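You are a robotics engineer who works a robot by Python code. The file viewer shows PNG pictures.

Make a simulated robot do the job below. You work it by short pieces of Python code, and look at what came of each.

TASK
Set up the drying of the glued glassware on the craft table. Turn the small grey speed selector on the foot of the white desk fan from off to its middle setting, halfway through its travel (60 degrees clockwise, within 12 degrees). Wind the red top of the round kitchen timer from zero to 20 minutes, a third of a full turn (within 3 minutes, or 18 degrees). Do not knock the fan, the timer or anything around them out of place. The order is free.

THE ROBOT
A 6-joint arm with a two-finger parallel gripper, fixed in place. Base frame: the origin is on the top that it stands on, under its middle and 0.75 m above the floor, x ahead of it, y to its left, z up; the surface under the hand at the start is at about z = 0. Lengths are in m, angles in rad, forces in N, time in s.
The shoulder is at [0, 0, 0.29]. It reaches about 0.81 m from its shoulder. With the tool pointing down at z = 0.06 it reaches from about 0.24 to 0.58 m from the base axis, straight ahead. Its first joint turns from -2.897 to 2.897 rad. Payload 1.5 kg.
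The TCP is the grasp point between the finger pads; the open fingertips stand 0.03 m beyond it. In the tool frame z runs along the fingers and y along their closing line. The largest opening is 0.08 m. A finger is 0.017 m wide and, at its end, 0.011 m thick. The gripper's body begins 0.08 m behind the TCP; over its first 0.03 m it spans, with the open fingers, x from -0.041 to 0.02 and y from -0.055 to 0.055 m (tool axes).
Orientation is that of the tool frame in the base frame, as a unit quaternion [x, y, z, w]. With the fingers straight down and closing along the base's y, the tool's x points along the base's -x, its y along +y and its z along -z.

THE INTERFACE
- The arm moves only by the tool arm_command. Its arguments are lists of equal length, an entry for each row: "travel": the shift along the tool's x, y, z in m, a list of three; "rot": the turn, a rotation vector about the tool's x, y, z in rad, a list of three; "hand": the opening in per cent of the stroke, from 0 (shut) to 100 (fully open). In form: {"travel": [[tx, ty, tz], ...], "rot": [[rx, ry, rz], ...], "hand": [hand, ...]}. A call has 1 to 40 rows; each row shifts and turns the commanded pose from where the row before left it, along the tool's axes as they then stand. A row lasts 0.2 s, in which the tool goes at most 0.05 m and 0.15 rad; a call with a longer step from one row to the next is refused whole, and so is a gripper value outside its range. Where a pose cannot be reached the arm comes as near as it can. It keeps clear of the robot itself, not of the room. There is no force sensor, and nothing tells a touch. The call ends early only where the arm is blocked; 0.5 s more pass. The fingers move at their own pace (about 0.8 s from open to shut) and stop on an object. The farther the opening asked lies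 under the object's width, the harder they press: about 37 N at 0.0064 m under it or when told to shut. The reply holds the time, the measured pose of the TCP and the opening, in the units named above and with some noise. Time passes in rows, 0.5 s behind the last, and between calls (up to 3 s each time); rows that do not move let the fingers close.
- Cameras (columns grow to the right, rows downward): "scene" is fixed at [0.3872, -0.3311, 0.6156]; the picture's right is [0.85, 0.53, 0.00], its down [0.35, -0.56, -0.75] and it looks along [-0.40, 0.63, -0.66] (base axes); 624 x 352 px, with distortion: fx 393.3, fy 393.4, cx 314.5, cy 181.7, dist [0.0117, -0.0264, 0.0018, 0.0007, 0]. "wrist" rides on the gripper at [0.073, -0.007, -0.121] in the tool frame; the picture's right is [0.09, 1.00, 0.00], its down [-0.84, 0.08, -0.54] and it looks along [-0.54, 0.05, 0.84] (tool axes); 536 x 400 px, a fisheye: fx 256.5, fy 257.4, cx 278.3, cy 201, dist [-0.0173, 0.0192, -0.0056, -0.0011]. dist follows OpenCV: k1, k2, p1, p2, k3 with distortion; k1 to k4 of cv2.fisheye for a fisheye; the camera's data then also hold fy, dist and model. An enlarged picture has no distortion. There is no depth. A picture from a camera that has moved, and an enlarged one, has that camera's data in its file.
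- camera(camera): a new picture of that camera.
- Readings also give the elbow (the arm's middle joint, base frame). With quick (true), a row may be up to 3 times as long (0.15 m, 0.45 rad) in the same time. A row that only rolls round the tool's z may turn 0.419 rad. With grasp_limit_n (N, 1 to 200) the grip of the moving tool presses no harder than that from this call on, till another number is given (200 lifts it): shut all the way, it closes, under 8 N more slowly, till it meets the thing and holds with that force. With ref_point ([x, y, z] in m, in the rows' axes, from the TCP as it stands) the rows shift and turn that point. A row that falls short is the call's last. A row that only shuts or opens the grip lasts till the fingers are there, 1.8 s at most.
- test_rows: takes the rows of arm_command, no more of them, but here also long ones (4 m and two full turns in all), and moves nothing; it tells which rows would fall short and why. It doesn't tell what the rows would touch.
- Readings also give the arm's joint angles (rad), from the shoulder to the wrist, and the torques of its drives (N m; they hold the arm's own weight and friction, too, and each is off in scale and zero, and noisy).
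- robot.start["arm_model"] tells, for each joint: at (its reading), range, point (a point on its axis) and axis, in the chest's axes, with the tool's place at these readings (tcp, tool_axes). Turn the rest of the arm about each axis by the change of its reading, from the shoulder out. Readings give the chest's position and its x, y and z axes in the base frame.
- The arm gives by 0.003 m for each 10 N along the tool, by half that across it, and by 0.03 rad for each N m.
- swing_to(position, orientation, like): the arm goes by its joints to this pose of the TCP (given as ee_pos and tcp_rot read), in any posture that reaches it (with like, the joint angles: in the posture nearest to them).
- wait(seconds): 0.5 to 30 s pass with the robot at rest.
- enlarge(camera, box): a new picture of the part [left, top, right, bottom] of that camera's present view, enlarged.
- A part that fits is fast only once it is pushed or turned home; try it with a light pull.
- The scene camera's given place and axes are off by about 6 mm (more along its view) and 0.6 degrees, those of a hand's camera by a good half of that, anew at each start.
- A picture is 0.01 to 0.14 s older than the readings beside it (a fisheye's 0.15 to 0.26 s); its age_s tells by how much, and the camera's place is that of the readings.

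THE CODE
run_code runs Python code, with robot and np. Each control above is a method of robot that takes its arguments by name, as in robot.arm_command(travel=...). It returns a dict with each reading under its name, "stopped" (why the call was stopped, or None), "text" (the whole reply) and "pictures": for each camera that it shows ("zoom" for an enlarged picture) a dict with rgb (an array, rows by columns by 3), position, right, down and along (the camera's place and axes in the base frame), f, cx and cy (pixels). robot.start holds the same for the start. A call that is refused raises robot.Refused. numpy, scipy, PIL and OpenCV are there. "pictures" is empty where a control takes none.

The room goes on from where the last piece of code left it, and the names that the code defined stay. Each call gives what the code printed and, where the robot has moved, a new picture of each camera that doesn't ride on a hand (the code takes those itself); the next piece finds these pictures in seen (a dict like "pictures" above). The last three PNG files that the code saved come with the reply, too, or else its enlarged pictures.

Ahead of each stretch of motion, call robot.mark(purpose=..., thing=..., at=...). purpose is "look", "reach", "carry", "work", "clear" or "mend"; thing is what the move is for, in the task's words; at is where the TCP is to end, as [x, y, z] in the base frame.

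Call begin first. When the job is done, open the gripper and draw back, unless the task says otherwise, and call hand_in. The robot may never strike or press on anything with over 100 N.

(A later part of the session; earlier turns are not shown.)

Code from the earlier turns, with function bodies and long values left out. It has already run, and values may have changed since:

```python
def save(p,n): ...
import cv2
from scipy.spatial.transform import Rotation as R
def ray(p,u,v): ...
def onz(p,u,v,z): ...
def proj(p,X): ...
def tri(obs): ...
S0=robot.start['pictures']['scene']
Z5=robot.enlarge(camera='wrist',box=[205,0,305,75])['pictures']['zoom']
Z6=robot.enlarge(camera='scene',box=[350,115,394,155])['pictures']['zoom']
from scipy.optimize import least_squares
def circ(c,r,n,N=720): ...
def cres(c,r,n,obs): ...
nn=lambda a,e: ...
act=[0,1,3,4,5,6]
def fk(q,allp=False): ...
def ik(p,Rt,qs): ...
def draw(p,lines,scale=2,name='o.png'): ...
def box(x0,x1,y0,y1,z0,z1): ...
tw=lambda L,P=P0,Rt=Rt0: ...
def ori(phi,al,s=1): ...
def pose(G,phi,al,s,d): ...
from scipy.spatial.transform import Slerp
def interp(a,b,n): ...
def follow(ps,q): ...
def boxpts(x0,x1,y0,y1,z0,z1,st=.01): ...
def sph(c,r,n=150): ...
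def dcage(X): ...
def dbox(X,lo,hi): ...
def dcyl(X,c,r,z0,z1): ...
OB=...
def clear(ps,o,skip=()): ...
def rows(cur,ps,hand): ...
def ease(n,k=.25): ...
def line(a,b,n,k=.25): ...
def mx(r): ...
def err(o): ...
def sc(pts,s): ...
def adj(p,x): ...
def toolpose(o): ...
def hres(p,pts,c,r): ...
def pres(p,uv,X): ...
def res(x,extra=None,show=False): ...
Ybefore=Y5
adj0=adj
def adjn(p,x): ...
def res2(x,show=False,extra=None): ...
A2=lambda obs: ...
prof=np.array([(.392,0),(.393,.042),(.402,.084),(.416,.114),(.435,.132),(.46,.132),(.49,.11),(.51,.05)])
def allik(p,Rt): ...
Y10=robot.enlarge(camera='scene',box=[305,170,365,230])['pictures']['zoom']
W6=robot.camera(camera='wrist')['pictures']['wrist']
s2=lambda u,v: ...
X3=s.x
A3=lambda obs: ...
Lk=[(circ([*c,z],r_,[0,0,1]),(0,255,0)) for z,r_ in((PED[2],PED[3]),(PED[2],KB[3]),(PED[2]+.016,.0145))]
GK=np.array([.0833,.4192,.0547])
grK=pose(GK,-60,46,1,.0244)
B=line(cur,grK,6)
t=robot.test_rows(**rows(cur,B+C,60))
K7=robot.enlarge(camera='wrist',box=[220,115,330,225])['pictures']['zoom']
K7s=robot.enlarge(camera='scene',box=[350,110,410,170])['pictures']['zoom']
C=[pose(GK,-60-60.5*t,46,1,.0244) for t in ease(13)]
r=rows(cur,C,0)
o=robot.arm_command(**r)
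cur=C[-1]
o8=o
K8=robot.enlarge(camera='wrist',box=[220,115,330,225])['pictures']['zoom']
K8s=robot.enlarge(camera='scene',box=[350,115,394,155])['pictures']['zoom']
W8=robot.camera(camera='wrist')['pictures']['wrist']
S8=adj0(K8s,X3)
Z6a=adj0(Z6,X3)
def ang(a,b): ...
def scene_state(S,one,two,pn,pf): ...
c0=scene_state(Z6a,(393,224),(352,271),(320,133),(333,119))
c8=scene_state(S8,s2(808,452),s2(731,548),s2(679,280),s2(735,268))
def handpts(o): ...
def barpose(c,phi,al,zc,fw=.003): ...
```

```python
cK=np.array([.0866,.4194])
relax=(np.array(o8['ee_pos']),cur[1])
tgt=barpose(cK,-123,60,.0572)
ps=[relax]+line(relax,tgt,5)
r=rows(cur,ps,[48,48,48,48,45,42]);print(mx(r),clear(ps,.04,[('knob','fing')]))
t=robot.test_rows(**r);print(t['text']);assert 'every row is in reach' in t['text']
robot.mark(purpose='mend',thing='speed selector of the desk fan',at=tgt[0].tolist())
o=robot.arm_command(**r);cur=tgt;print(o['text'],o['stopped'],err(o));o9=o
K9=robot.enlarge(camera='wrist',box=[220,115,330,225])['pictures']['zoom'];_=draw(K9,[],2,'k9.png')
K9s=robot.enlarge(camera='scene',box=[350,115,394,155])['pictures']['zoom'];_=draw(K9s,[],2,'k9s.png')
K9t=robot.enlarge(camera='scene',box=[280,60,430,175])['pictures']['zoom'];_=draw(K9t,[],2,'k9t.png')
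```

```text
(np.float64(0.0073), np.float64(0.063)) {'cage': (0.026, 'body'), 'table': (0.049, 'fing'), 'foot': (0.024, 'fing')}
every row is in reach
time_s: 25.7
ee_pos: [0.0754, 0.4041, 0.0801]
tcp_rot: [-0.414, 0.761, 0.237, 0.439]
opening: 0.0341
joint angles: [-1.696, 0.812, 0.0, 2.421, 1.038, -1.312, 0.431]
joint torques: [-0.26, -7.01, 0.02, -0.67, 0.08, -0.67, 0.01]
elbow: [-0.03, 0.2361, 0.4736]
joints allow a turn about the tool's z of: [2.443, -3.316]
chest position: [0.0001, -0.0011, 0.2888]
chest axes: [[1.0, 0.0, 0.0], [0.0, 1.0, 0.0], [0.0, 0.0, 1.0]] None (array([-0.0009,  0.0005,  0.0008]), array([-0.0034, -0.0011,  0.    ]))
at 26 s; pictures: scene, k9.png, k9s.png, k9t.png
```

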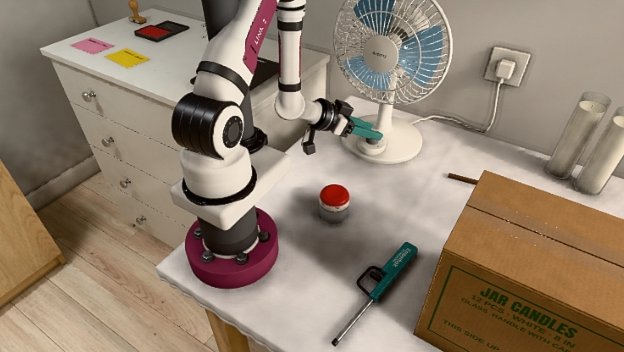

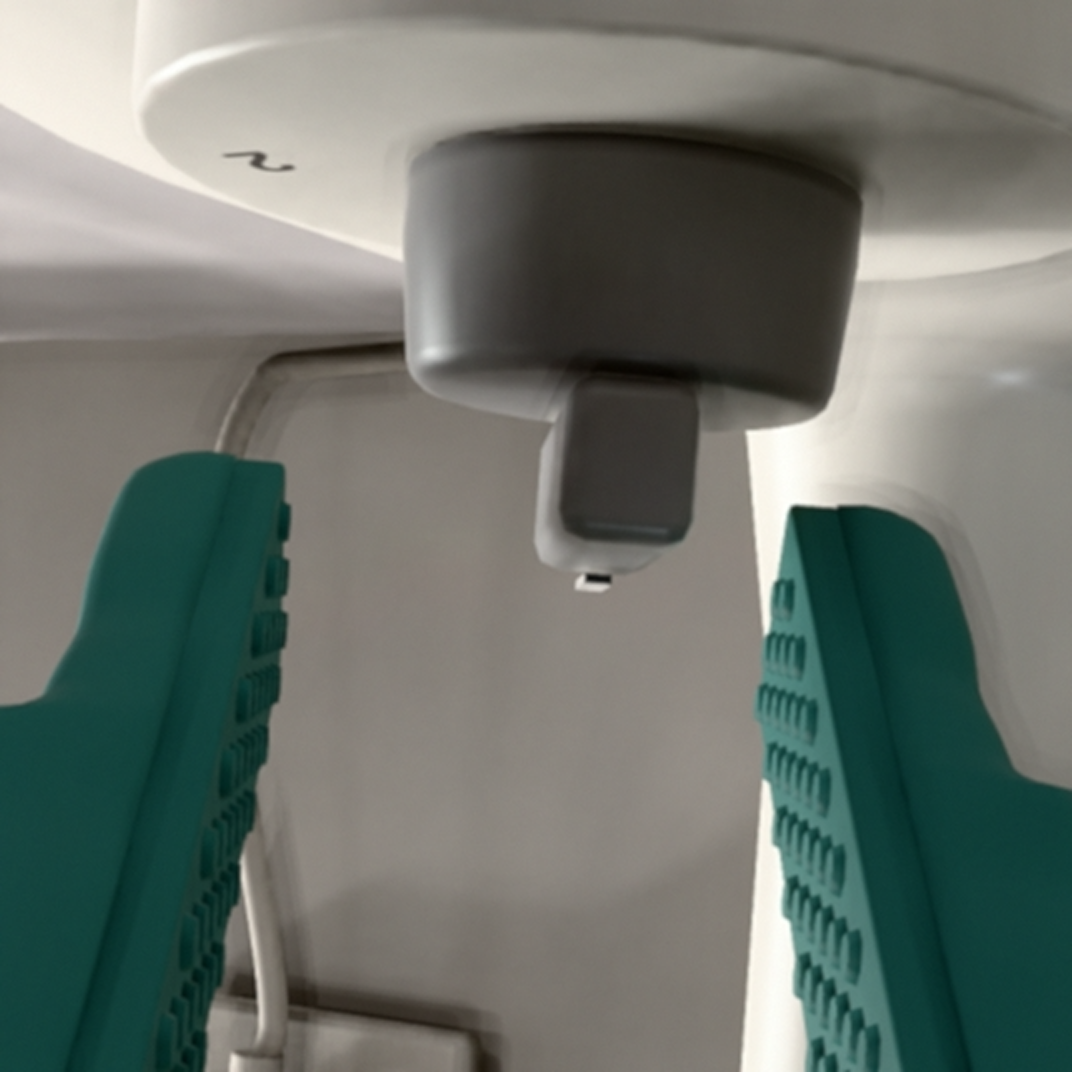

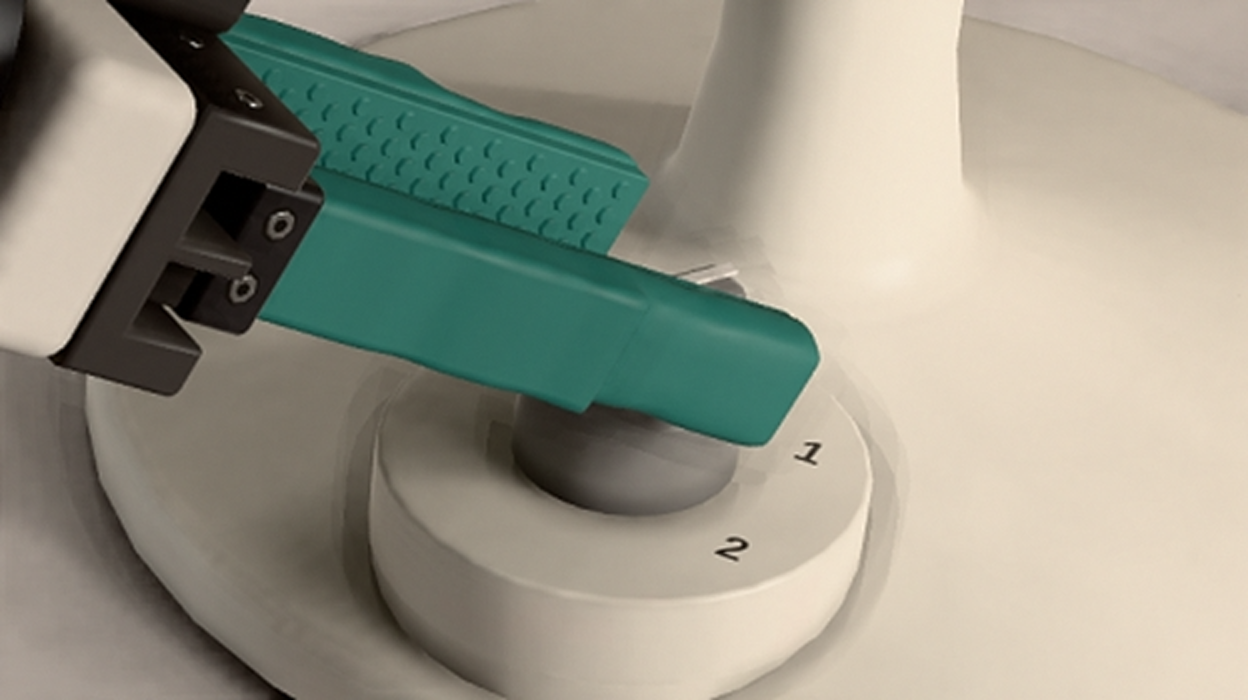

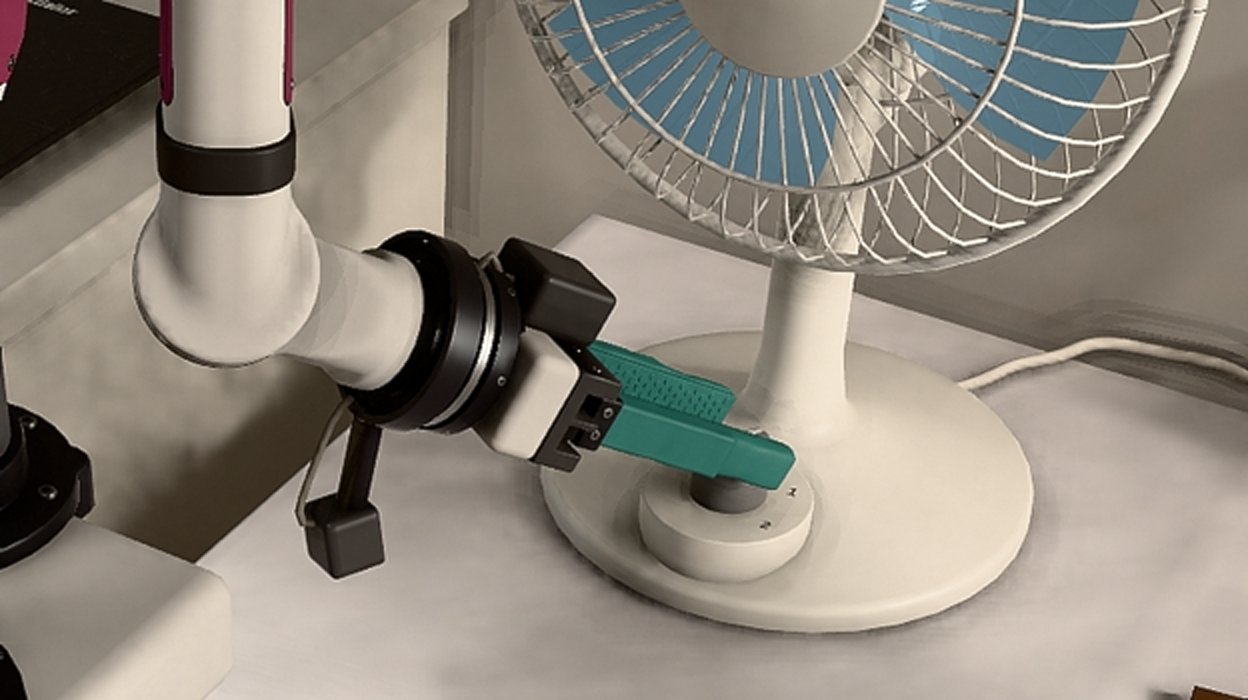

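```python
K10=robot.enlarge(camera='wrist',box=[230,110,340,220])['pictures']['zoom']
print(K10['age_s'],K10['position'],K9['position'])
K10s=robot.enlarge(camera='scene',box=[350,115,394,155])['pictures']['zoom']
TP9=toolpose(o9);g=o9['opening']/2
F9=lambda L:np.array(L)@TP9[1].T+TP9[0]
tips=F9([[.0081,-g,.03],[.0081,g,.03],[-.0081,g,.03],[-.0081,-g,.03]])
Ka=adj0(K9,X3);Sa=adj0(K9s,X3)
print(proj(Ka,tips)*2+.5,proj(Sa,tips)*2+.5)
kb9=sc([(412,170),(450,140),(520,128),(600,126),(700,138),(790,162),(850,190)],2)
pd9=sc([(143,112),(175,72),(260,40),(400,25),(560,28),(700,42),(860,68),(1000,105),(200,185),(300,230),(380,252),(900,280),(1000,268)],2)
kb9s=sc([(516,455),(545,490),(590,509),(640,515),(690,505),(725,480)],2)
pd9s=sc([(380,450),(400,510),(460,562),(540,590),(630,598),(720,590),(800,558),(855,505),(866,455),(845,410)],2)
def f(x):
    c=x[:3]
    return np.r_[hres(Ka,kb9,c,x[3])*.15,hres(Ka,pd9,c,x[4])*.15,hres(Sa,kb9s,c,x[3]),hres(Sa,pd9s,c,x[4]),(x[3]-.0158)*2,(x[4]-.0338)*2]
s=least_squares(f,[.085,.425,.037,.0158,.0336]);print(s.x,np.abs(s.fun).max());KN=s.x
print('2',tri([(Ka,*s2(259,161)),(Sa,*s2(731,548))]),'mark near',tri([(Ka,*s2(596,583)),(Sa,*s2(679,276))]),'mark far',tri([(Ka,*s2(590,591)),(Sa,*s2(735,268))]))
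Lk=[(circ([*KN[:2],KN[2]+dz],r_,[0,0,1]),(0,255,0)) for dz,r_ in((0,KN[4]),(0,KN[3]),(.015,.014))]+[(tips[[0,1,2,3,0]],(255,255,0))]
_=draw(Ka,Lk,2,'a.png');_=draw(Sa,Lk,2,'b.png');_=draw(adj0(K10,X3),Lk,1.5,'c.png')
```

```text
0.237 [0.0036 0.282  0.0775] [0.0036 0.282  0.0775]
[[287.6396 462.1397]
 [770.8972 501.2521]
 [741.5741 700.3786]
 [282.3354 665.1908]] [[718.364  404.1476]
 [589.3691 276.2509]
 [649.6075 178.7285]
 [780.9988 305.1347]]
[0.0835 0.4247 0.0366 0.0156 0.0343] 0.0016878293919358985
2 (array([0.1064, 0.4129, 0.0364]), [np.float64(0.0006173581234750359), np.float64(0.0006173581234750487)]) mark near (array([0.0865, 0.4308, 0.064 ]), [np.float64(0.00041169187506354734), np.float64(0.00041169187506359407)]) mark far (array([0.0916, 0.438 , 0.0637]), [np.float64(0.0009498056963766723), np.float64(0.0009498056963766867)])
at 26 s; pictures: a.png, b.png, c.png
```

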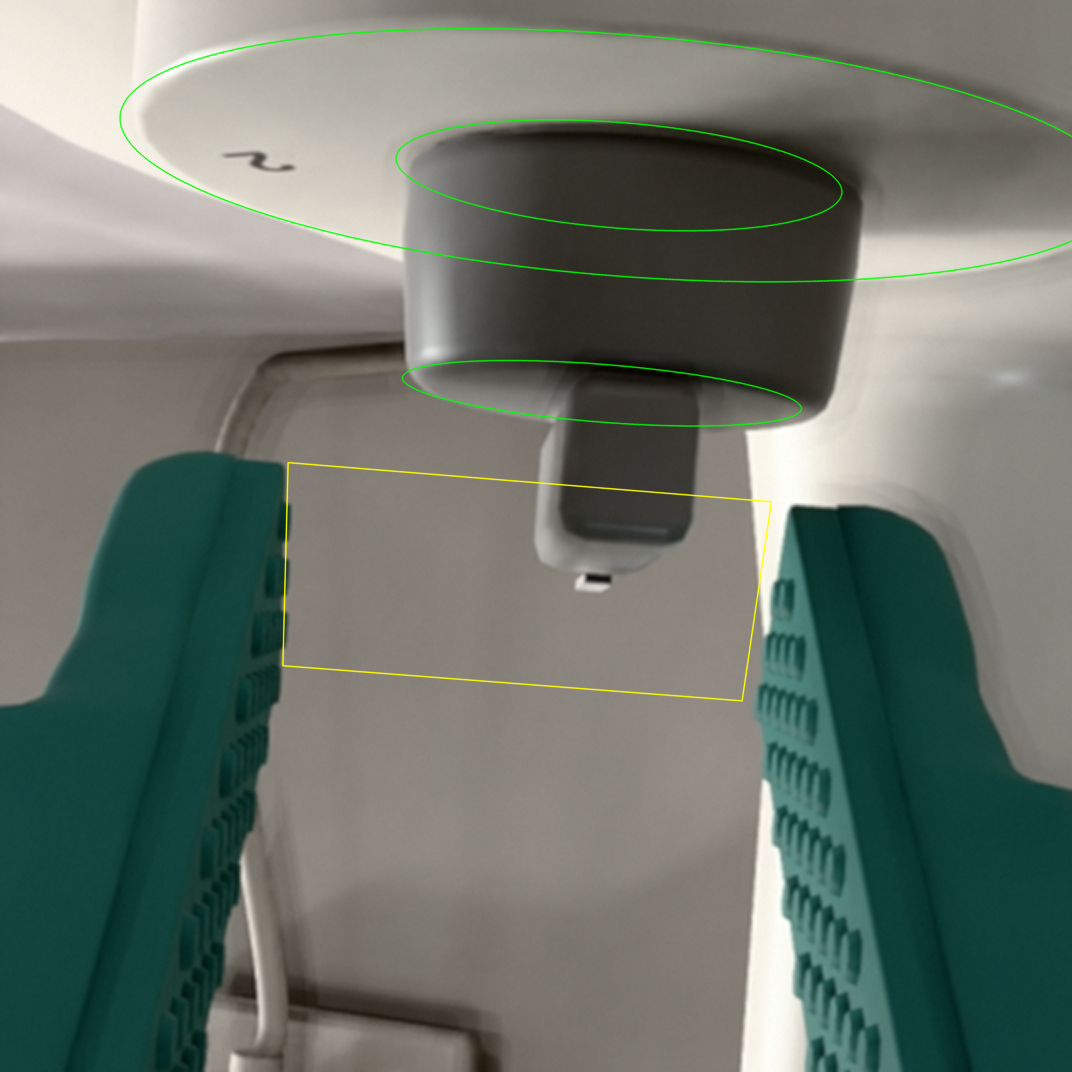

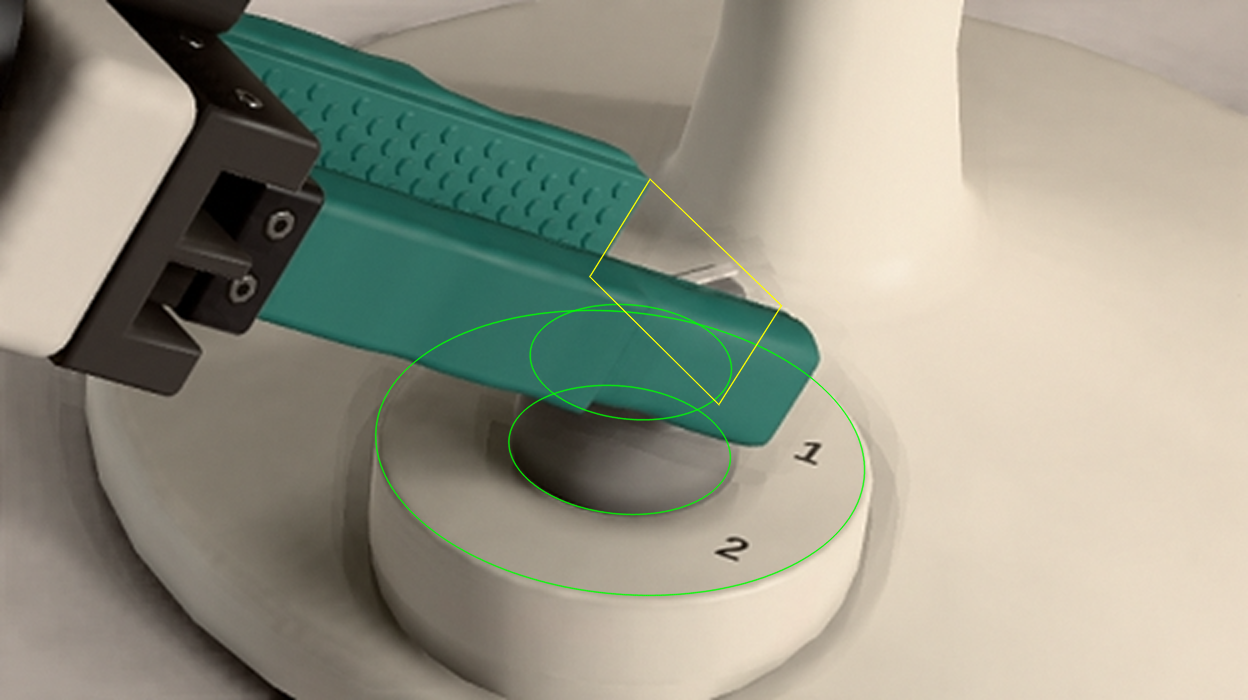

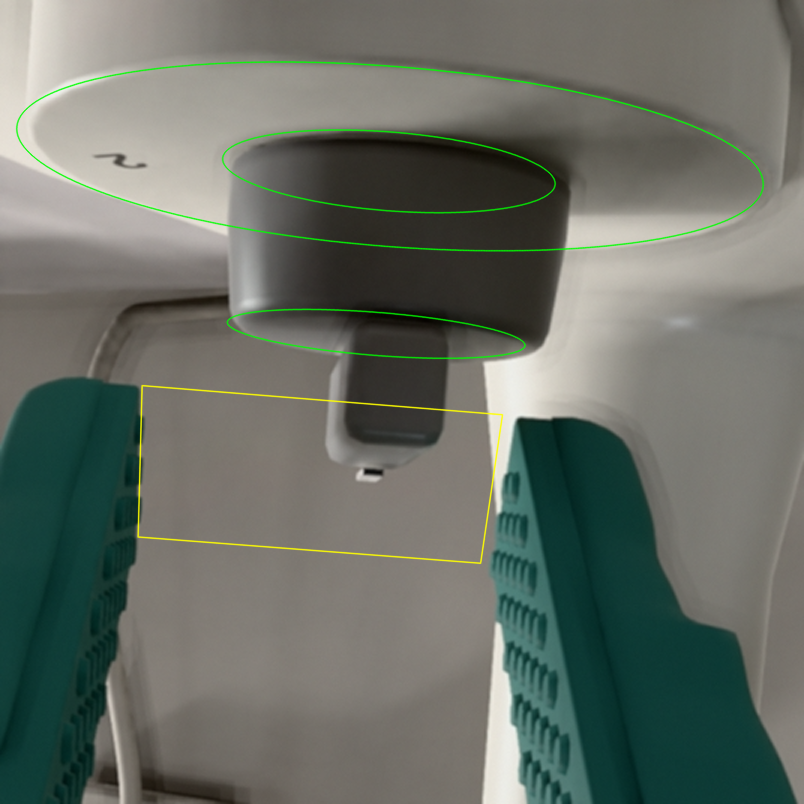

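```python
cK=np.array([.0837,.4250])
tgt=barpose(cK,-123.5,61,.0528,.0035)
C=[barpose(cK,-123.5-26.5*t,61,.0528,.0035) for t in ease(8)]
print(clear(C,.03,[('knob','fing')]))
ps=line(cur,tgt,3)+[tgt]
t=robot.test_rows(**rows(cur,ps+C,30));print(t['text']);assert 'every row is in reach' in t['text']
r=rows(cur,ps,[38,32,28,0])
robot.mark(purpose='mend',thing='speed selector of the desk fan',at=tgt[0].tolist())
o=robot.arm_command(**r,grasp_limit_n=28);cur=tgt;print(o['text'],o['stopped'],err(o));o10=o
K11=robot.enlarge(camera='wrist',box=[220,115,330,225])['pictures']['zoom'];_=draw(K11,[],2,'k11.png')
K11s=robot.enlarge(camera='scene',box=[350,115,394,155])['pictures']['zoom'];_=draw(K11s,[],2,'k11s.png')
```

```text
{'cage': (0.019, 'body'), 'table': (0.045, 'cam'), 'foot': (0.028, 'fing')}
every row is in reach
time_s: 27.5
ee_pos: [0.0728, 0.4093, 0.0753]
tcp_rot: [-0.409, 0.76, 0.24, 0.446]
opening: 0.0089
joint angles: [-1.714, 0.846, 0.0, 2.389, 1.073, -1.34, 0.447]
joint torques: [0.21, -7.43, 0.14, -0.61, 0.11, -0.46, -0.07]
elbow: [-0.0339, 0.2436, 0.4673]
joints allow a turn about the tool's z of: [2.443, -3.316]
chest position: [0.0001, -0.0011, 0.2888]
chest axes: [[1.0, 0.0, 0.0], [0.0, 1.0, 0.0], [0.0, 0.0, 1.0]] None (array([-0.0005, -0.0001,  0.0008]), array([-0.0028,  0.0018,  0.0013]))
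at 28 s; pictures: scene, k11.png, k11s.png
```

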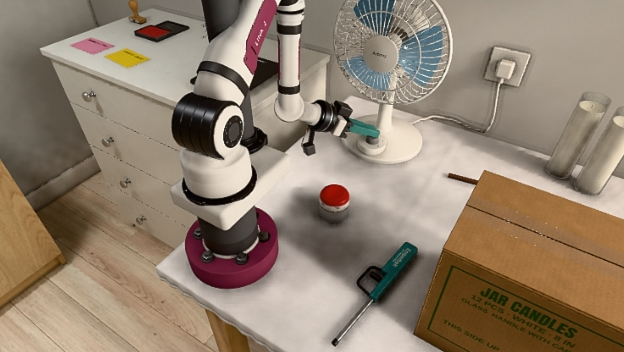

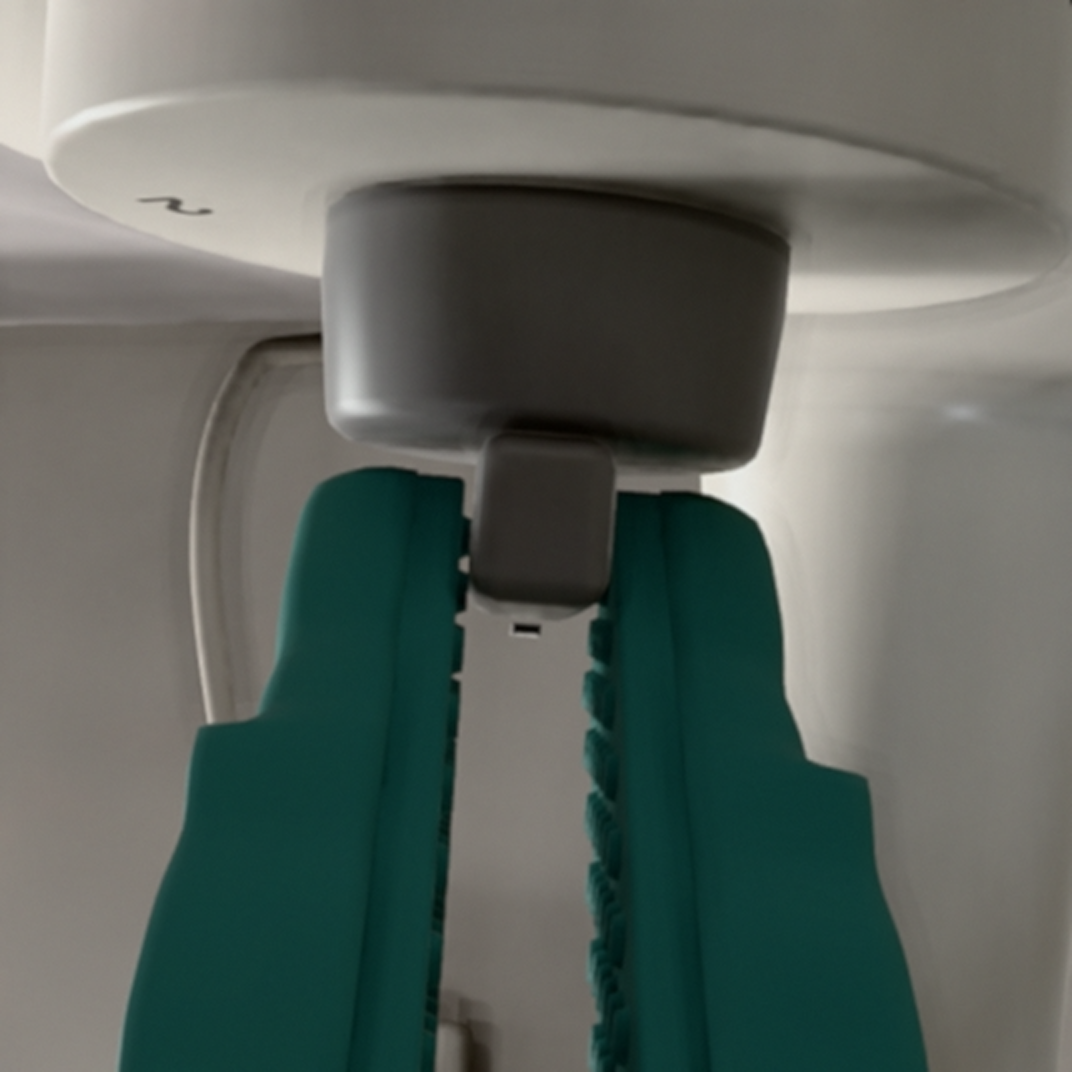

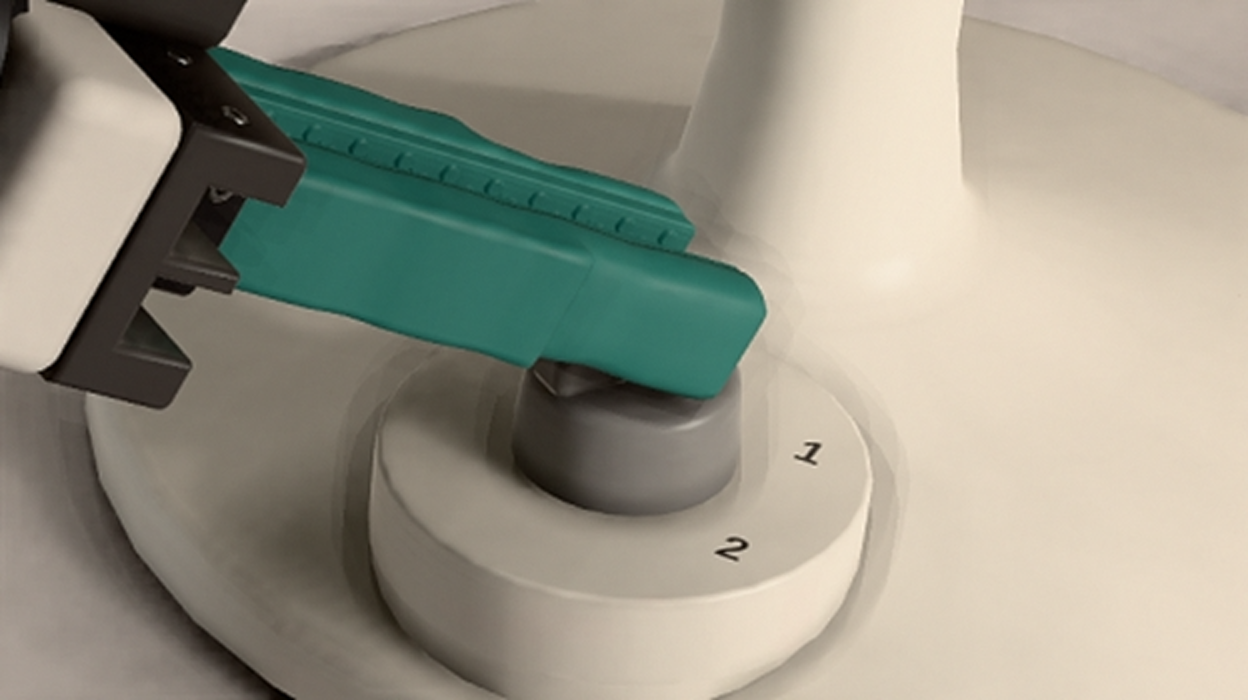

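```python
r=rows(cur,C,0);print(mx(r))
robot.mark(purpose='work',thing='speed selector of the desk fan',at=C[-1][0].tolist())
o=robot.arm_command(**r);cur=C[-1];print(o['text'],o['stopped'],err(o));o11=o
K12=robot.enlarge(camera='wrist',box=[220,115,330,225])['pictures']['zoom'];_=draw(K12,[],2,'k12.png')
K12s=robot.enlarge(camera='scene',box=[350,115,394,155])['pictures']['zoom'];_=draw(K12s,[],2,'k12s.png')
K12t=robot.enlarge(camera='scene',box=[280,60,430,175])['pictures']['zoom'];_=draw(K12t,[],2,'k12t.png')
```

```text
(np.float64(0.0014), np.float64(0.073))
time_s: 29.4
ee_pos: [0.0659, 0.4162, 0.0748]
tcp_rot: [-0.221, 0.834, 0.129, 0.489]
opening: 0.0089
joint angles: [-1.885, 0.895, 0.0, 2.058, 1.81, -1.213, 0.117]
joint torques: [-0.59, -6.36, 0.18, -1.1, 0.01, 0.18, 0.08]
elbow: [-0.0807, 0.2388, 0.4538]
joints allow a turn about the tool's z of: [2.793, -3.142]
chest position: [0.0001, -0.0011, 0.2888]
chest axes: [[1.0, 0.0, 0.0], [0.0, 1.0, 0.0001], [0.0, -0.0001, 1.0]] None (array([-0.0016,  0.0006,  0.0003]), array([-0.003 ,  0.0032, -0.0061]))
at 31 s; pictures: scene, k12.png, k12s.png, k12t.png
```

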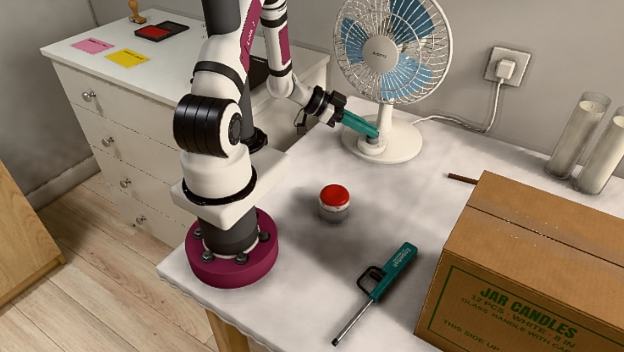

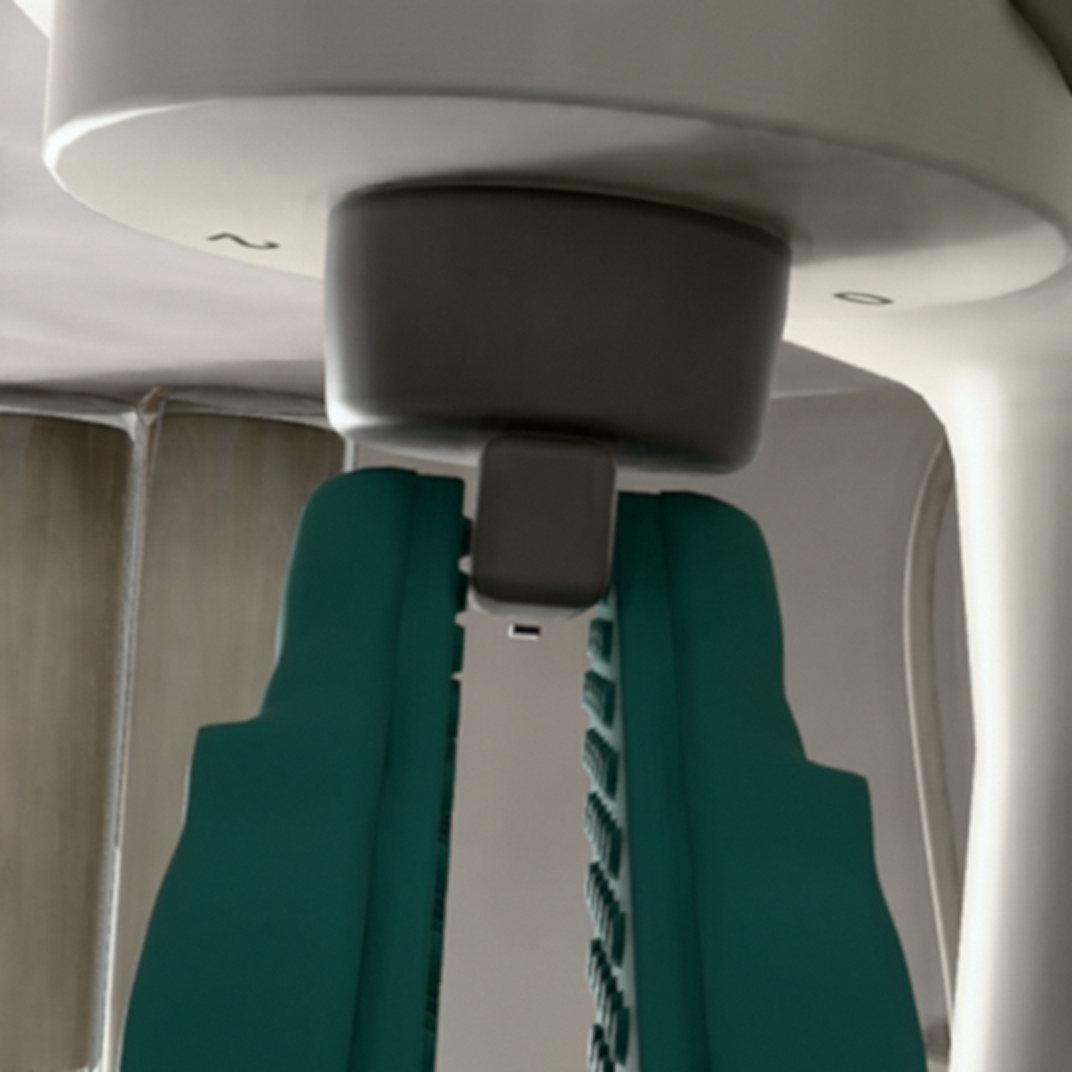

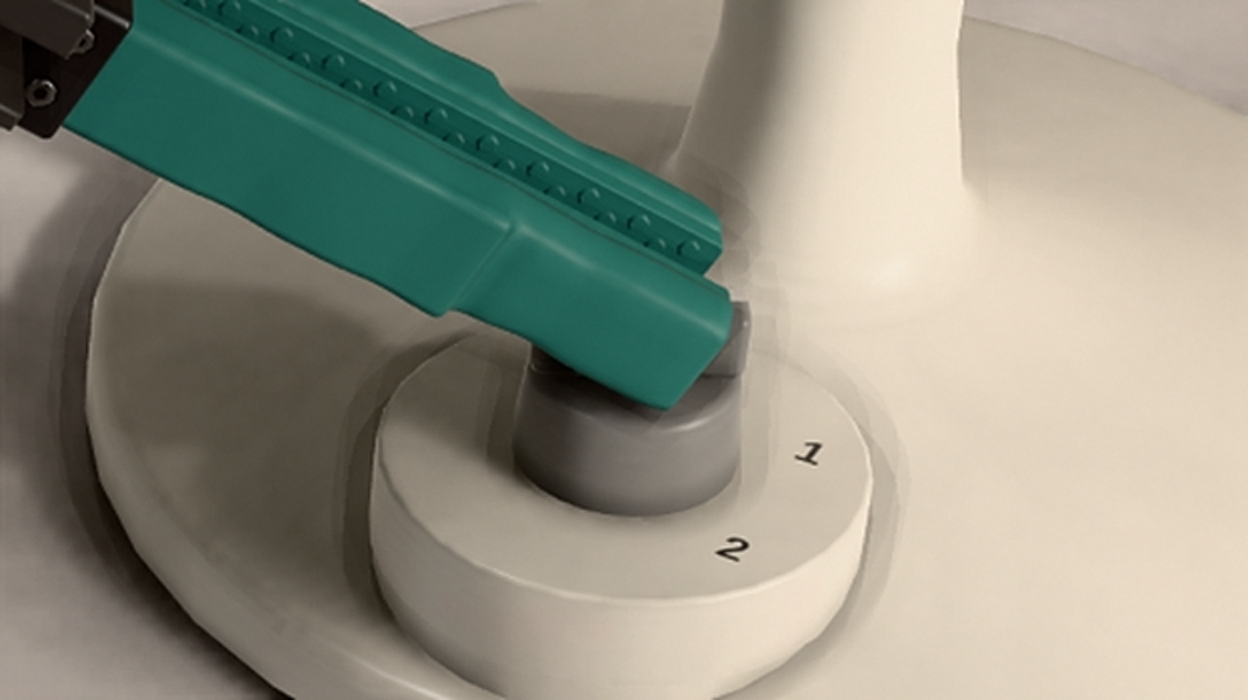

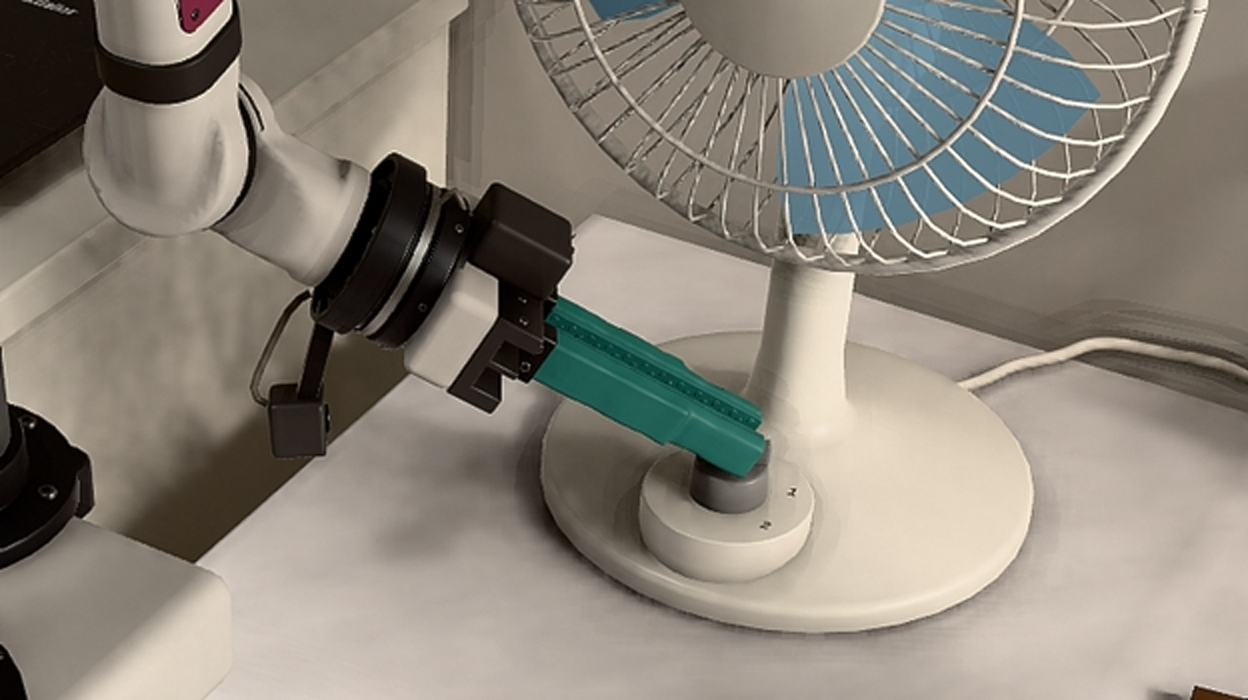

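```python
OB['dresser']=lambda X:dbox(X,[-.8,.1,-.7],[-.175,.7,.115]);OB['knob']=lambda X:dcyl(X,cK,.016,0,.064)
OB['pole']=lambda X:dcyl(X,[.085,.49],.03,0,.2)
end=(np.array([.05,.29,.155]),ori(-168,52,1))
p0=cur[0];p1=p0-.075*cur[1][:,2];p3=end[0];p2=p3+np.array([-.03,.045,-.02])
S=Slerp([0,1],R.from_matrix([cur[1],end[1]]))
ts=ease(11)
ps=[cur]+[((1-t)**3*p0+3*(1-t)**2*t*p1+3*(1-t)*t*t*p2+t**3*p3,S(np.clip((t-.2)/.8,0,1)**1.3).as_matrix()) for t in ts]
hand=[35,35,35,40,50,65,80,95,100,100,100,100]
for (p,Rt),h in zip(ps,hand):print(p,clear([(p,Rt)],h*.0008))
b,e=follow(ps,np.array(o11['joint angles']));print(b[-1],b.max(0),b.min(0))
r=rows(cur,ps,hand);print(mx(r),robot.test_rows(**r)['text'])
```

```text
[0.0675 0.4156 0.0745] {'cage': (0.019, 'body'), 'table': (0.045, 'cam'), 'foot': (0.028, 'fing'), 'knob': (0.0, 'fing'), 'dresser': (0.05, 'wrist'), 'pole': (0.008, 'fing')}
[0.0628 0.4128 0.0776] {'cage': (0.021, 'body'), 'table': (0.048, 'cam'), 'foot': (0.031, 'fing'), 'knob': (0.0, 'fing'), 'dresser': (0.049, 'wrist'), 'pole': (0.011, 'fing')}
[0.0521 0.4051 0.0853] {'cage': (0.027, 'body'), 'table': (0.055, 'cam'), 'foot': (0.038, 'fing'), 'knob': (0.004, 'fing'), 'dresser': (0.048, 'wrist'), 'pole': (0.022, 'fing')}
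[0.0397 0.3928 0.0961] {'cage': (0.036, 'body'), 'foot': (0.049, 'fing'), 'knob': (0.02, 'fing'), 'dresser': (0.051, 'wrist'), 'pole': (0.037, 'fing')}
[0.0313 0.3791 0.1067] {'cage': (0.039, 'fing'), 'foot': (0.059, 'fing'), 'knob': (0.037, 'fing'), 'dresser': (0.045, 'cam'), 'pole': (0.051, 'fing')}
[0.0269 0.3646 0.1164] {'cage': (0.04, 'fing'), 'knob': (0.05, 'fing'), 'dresser': (0.041, 'cam')}
[0.0263 0.3496 0.1255] {'cage': (0.041, 'fing'), 'dresser': (0.04, 'cam')}
[0.0288 0.3342 0.1339] {'cage': (0.041, 'fing'), 'dresser': (0.043, 'cam')}
[0.0343 0.3185 0.1418] {'cage': (0.047, 'fing'), 'dresser': (0.051, 'cam')}
[0.0417 0.3035 0.1489] {'cage': (0.056, 'fing')}
[0.0476 0.2937 0.1534] {}
[0.05  0.29  0.155] {}
[-2.023   0.451   0.      2.3374  2.3772 -1.2141 -0.0673] [-1.8838  0.8954  0.      2.3374  2.3772 -1.2141  0.1212] [-2.0703  0.451   0.      2.0584  1.802  -1.2411 -0.0673]
(np.float64(0.0206), np.float64(0.059)) would fall short: row 10, 11, 12 (row 10: the arm would meet the robot's body; short by 0.006 m and 0.017 rad; no clear posture reaches the last pose from here; it does with the tool turned by [-0.157, -0.035, -0.209] rad about the base axes)
at 33 s; pictures: scene
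```

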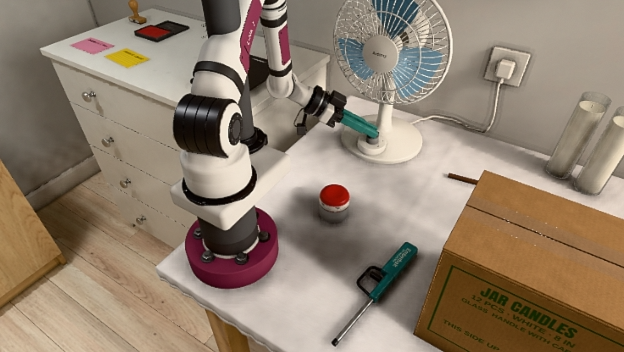

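```python
end=(np.array([.04,.325,.11]),ori(-170,56,1))
p0=cur[0];p1=p0-.06*cur[1][:,2];p3=end[0];p2=p3+np.array([-.02,.035,-.005])
S=Slerp([0,1],R.from_matrix([cur[1],end[1]]))
ts=ease(9)
ps=[cur]+[((1-t)**3*p0+3*(1-t)**2*t*p1+3*(1-t)*t*t*p2+t**3*p3,S(np.clip((t-.2)/.8,0,1)**1.3).as_matrix()) for t in ts]
hand=[32,32,32,40,55,75,90,100,100,100]
for (p,Rt),h in zip(ps,hand):print(p,clear([(p,Rt)],h*.0008))
b,e=follow(ps,np.array(o11['joint angles']));print(b[-1],b.max(0),b.min(0))
r=rows(cur,ps,hand);print(mx(r),robot.test_rows(**r)['text'])
```

```text
[0.0675 0.4156 0.0745] {'cage': (0.019, 'body'), 'table': (0.045, 'cam'), 'foot': (0.028, 'fing'), 'knob': (0.0, 'fing'), 'dresser': (0.05, 'wrist'), 'pole': (0.009, 'fing')}
[0.0622 0.4124 0.0779] {'cage': (0.021, 'body'), 'table': (0.048, 'cam'), 'foot': (0.031, 'fing'), 'knob': (0.0, 'fing'), 'dresser': (0.048, 'wrist'), 'pole': (0.013, 'fing')}
[0.05   0.4037 0.0858] {'cage': (0.028, 'body'), 'table': (0.056, 'cam'), 'foot': (0.039, 'fing'), 'knob': (0.005, 'fing'), 'dresser': (0.047, 'wrist'), 'pole': (0.025, 'fing')}
[0.0384 0.392  0.0936] {'cage': (0.037, 'body'), 'foot': (0.046, 'fing'), 'knob': (0.02, 'fing'), 'dresser': (0.048, 'wrist'), 'pole': (0.038, 'fing')}
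[0.0312 0.3797 0.0992] {'cage': (0.042, 'fing'), 'foot': (0.052, 'fing'), 'knob': (0.032, 'fing'), 'dresser': (0.042, 'cam'), 'pole': (0.049, 'fing')}
[0.0281 0.367  0.1031] {'cage': (0.043, 'fing'), 'foot': (0.056, 'fing'), 'knob': (0.04, 'fing'), 'dresser': (0.035, 'cam'), 'pole': (0.056, 'fing')}
[0.0287 0.3538 0.1059] {'cage': (0.045, 'fing'), 'foot': (0.058, 'fing'), 'knob': (0.042, 'fing'), 'dresser': (0.033, 'cam')}
[0.0327 0.34   0.1079] {'cage': (0.049, 'fing'), 'knob': (0.043, 'fing'), 'dresser': (0.036, 'cam')}
[0.0378 0.329  0.1094] {'cage': (0.052, 'fing'), 'knob': (0.045, 'fing'), 'dresser': (0.039, 'cam')}
[0.04  0.325 0.11 ] {'cage': (0.053, 'fing'), 'knob': (0.046, 'fing'), 'dresser': (0.041, 'cam')}
[-2.026   0.7144  0.      2.1408  2.3675 -1.2713  0.0406] [-1.8838  0.8954  0.      2.1408  2.3675 -1.2165  0.1212] [-2.05    0.7144  0.      2.0584  1.802  -1.2714  0.0406]
(np.float64(0.0182), np.float64(0.075)) every row is in reach
at 35 s; pictures: scene
```

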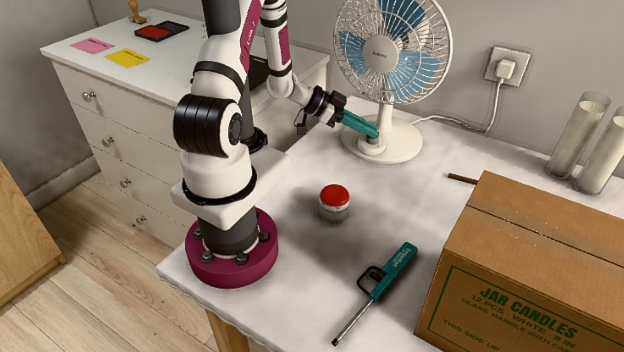

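```python
end2=(np.array([.05,.305,.112]),ori(-168,55,1))
p3=end2[0];p2=p3+np.array([-.022,.045,-.005]);S=Slerp([0,1],R.from_matrix([cur[1],end2[1]]))
ps2=[cur]+[((1-t)**3*p0+3*(1-t)**2*t*p1+3*(1-t)*t*t*p2+t**3*p3,S(np.clip((t-.2)/.8,0,1)**1.3).as_matrix()) for t in ts]
r2=rows(cur,ps2,hand);t=robot.test_rows(**r2)['text'];c=clear(ps2[4:],.08);print(t,c)
if 'every row is in reach' in t and min(v[0] for v in c.values())>.018: r,ps=r2,ps2
robot.mark(purpose='clear',thing='speed selector of the desk fan',at=ps[-1][0].tolist())
o=robot.arm_command(**r);cur=ps[-1];print(o['text'],o['stopped'],err(o));o12=o
W12=robot.camera(camera='wrist')['pictures']['wrist'];_=draw(W12,[],2,'w12.png')
u,v=proj(adj0(W12,X3),[.111,.19,.035])[0];print(u,v)
T12=robot.enlarge(camera='wrist',box=[max(0,int(u-45)),max(0,int(v-45)),int(u+45),int(v+45)])['pictures']['zoom'];_=draw(T12,[],1.5,'t12.png')
K13s=robot.enlarge(camera='scene',box=[350,115,394,155])['pictures']['zoom'];_=draw(K13s,[],2,'k13s.png')
```

```text
every row is in reach {'cage': (0.039, 'fing'), 'timer': (0.052, 'fing'), 'foot': (0.053, 'fing'), 'knob': (0.035, 'fing'), 'dresser': (0.041, 'cam'), 'pole': (0.042, 'fing')}
time_s: 39.3
ee_pos: [0.0486, 0.3053, 0.1115]
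tcp_rot: [-0.095, 0.882, 0.051, 0.459]
opening: 0.0798
joint angles: [-2.028, 0.663, 0.0, 2.267, 2.278, -1.203, 0.091]
joint torques: [0.36, -7.14, 0.08, -1.05, -0.21, -0.67, -0.03]
elbow: [-0.0923, 0.1874, 0.5069]
joints allow a turn about the tool's z of: [2.793, -2.967]
chest position: [0.0001, -0.0011, 0.2888]
chest axes: [[1.0, 0.0, 0.0], [0.0, 1.0, 0.0], [0.0, 0.0, 1.0]] None (array([-0.0014,  0.0003, -0.0005]), array([0.0027, 0.0005, 0.0066]))
131.10058017534868 97.37725782994251
at 40 s; pictures: scene, w12.png, t12.png, k13s.png
```

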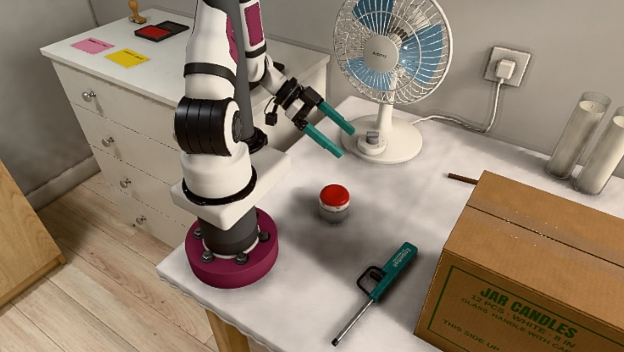

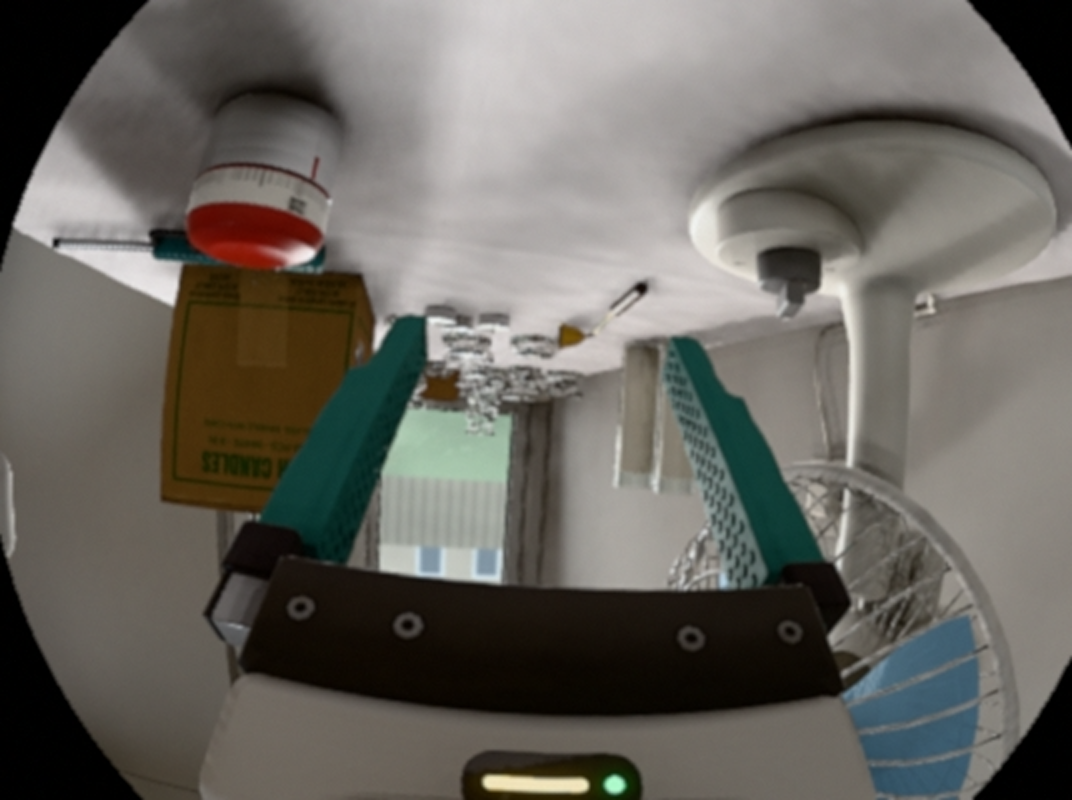

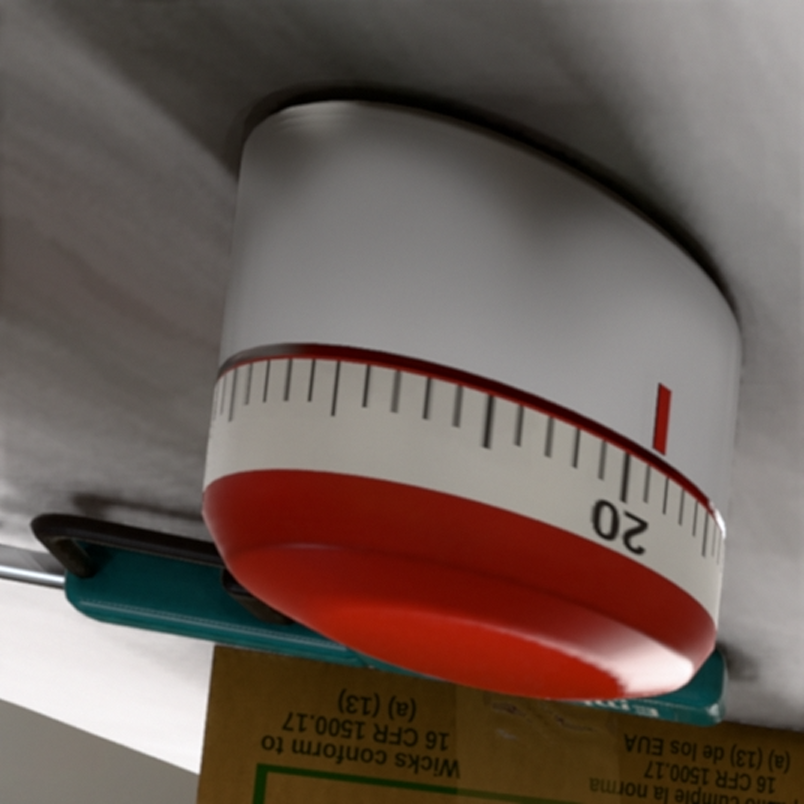

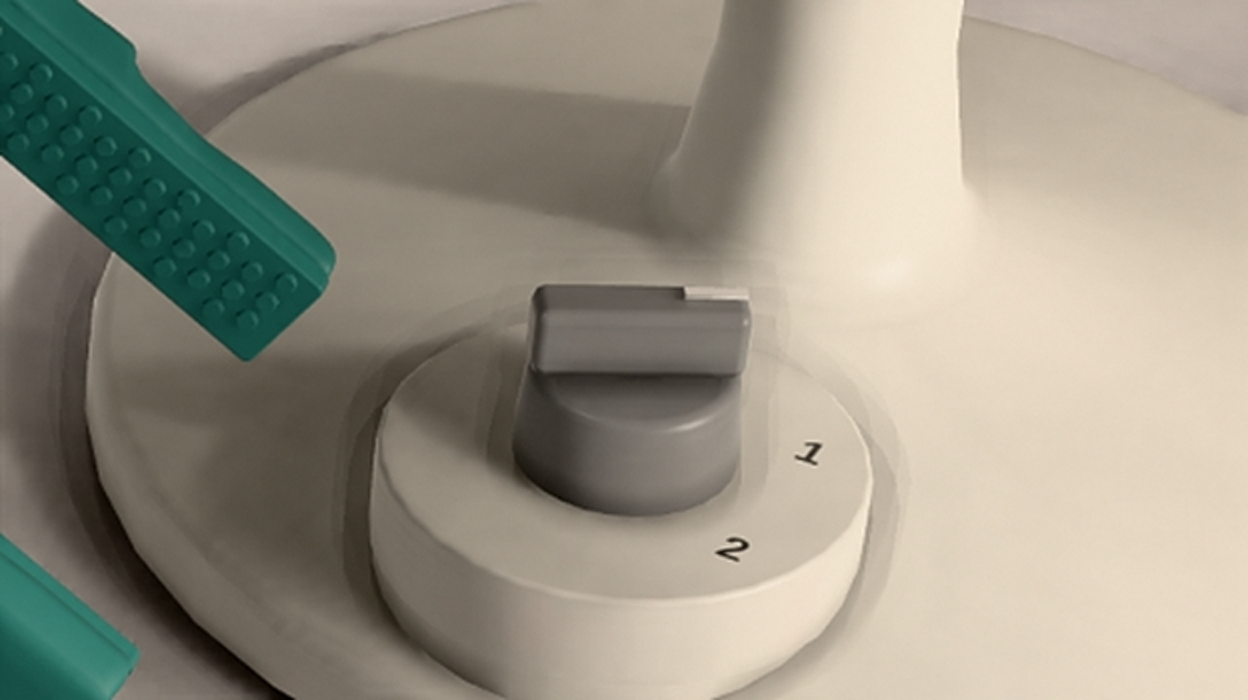

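```python
Y13=robot.enlarge(camera='scene',box=[305,170,365,230])['pictures']['zoom']
save(np.vstack([cv2.resize(y['rgb'][70:320,190:430],None,fx=2,fy=2,interpolation=cv2.INTER_CUBIC)[250:480] for y in(Ybefore,Y10,Y13)]),'cmp.png')
S13=adj0(K13s,X3)
a=onz(S13,*s2(545,286),.062);b=onz(S13,*s2(684,288),.062);print('bar',ang(a,b))
p1=onz(S13,*s2(808,452),.0366);p2=onz(S13,*s2(731,548),.0366);print('1 direction',ang(p2,p1)-60)
Ta=adj0(T12,X3)
def oncyl(p,u,v,c=(.1115,.1895),r=.031):
    o_,d=ray(p,u,v);e=o_[:2]-c;A_=d[:2]@d[:2];B_=e@d[:2];t=(-B_-np.sqrt(B_*B_-A_*(e@e-r*r)))/A_;X=o_+t*d;return np.degrees(np.arctan2(X[1]-c[1],X[0]-c[0])).round(1)
for n,uv in(('index',(660,445)),('20',(627,460)),('25',(491,405)),('30',(338,368))):print(n,oncyl(Ta,*sc([uv],1.5)[0]))
print('start 40',oncyl(adj0(Z5,X3),295,180))
```

```text
bar 31.2
1 direction 31.099999999999994
index 119.8
20 128.8
25 159.2
30 -170.6
start 40 10.4
at 42 s; pictures: cmp.png
```

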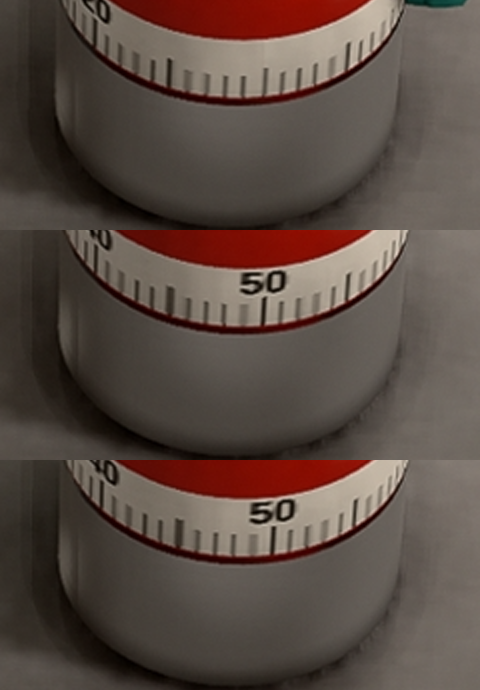

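Request:
hand_in()

```text
Handed in.
```

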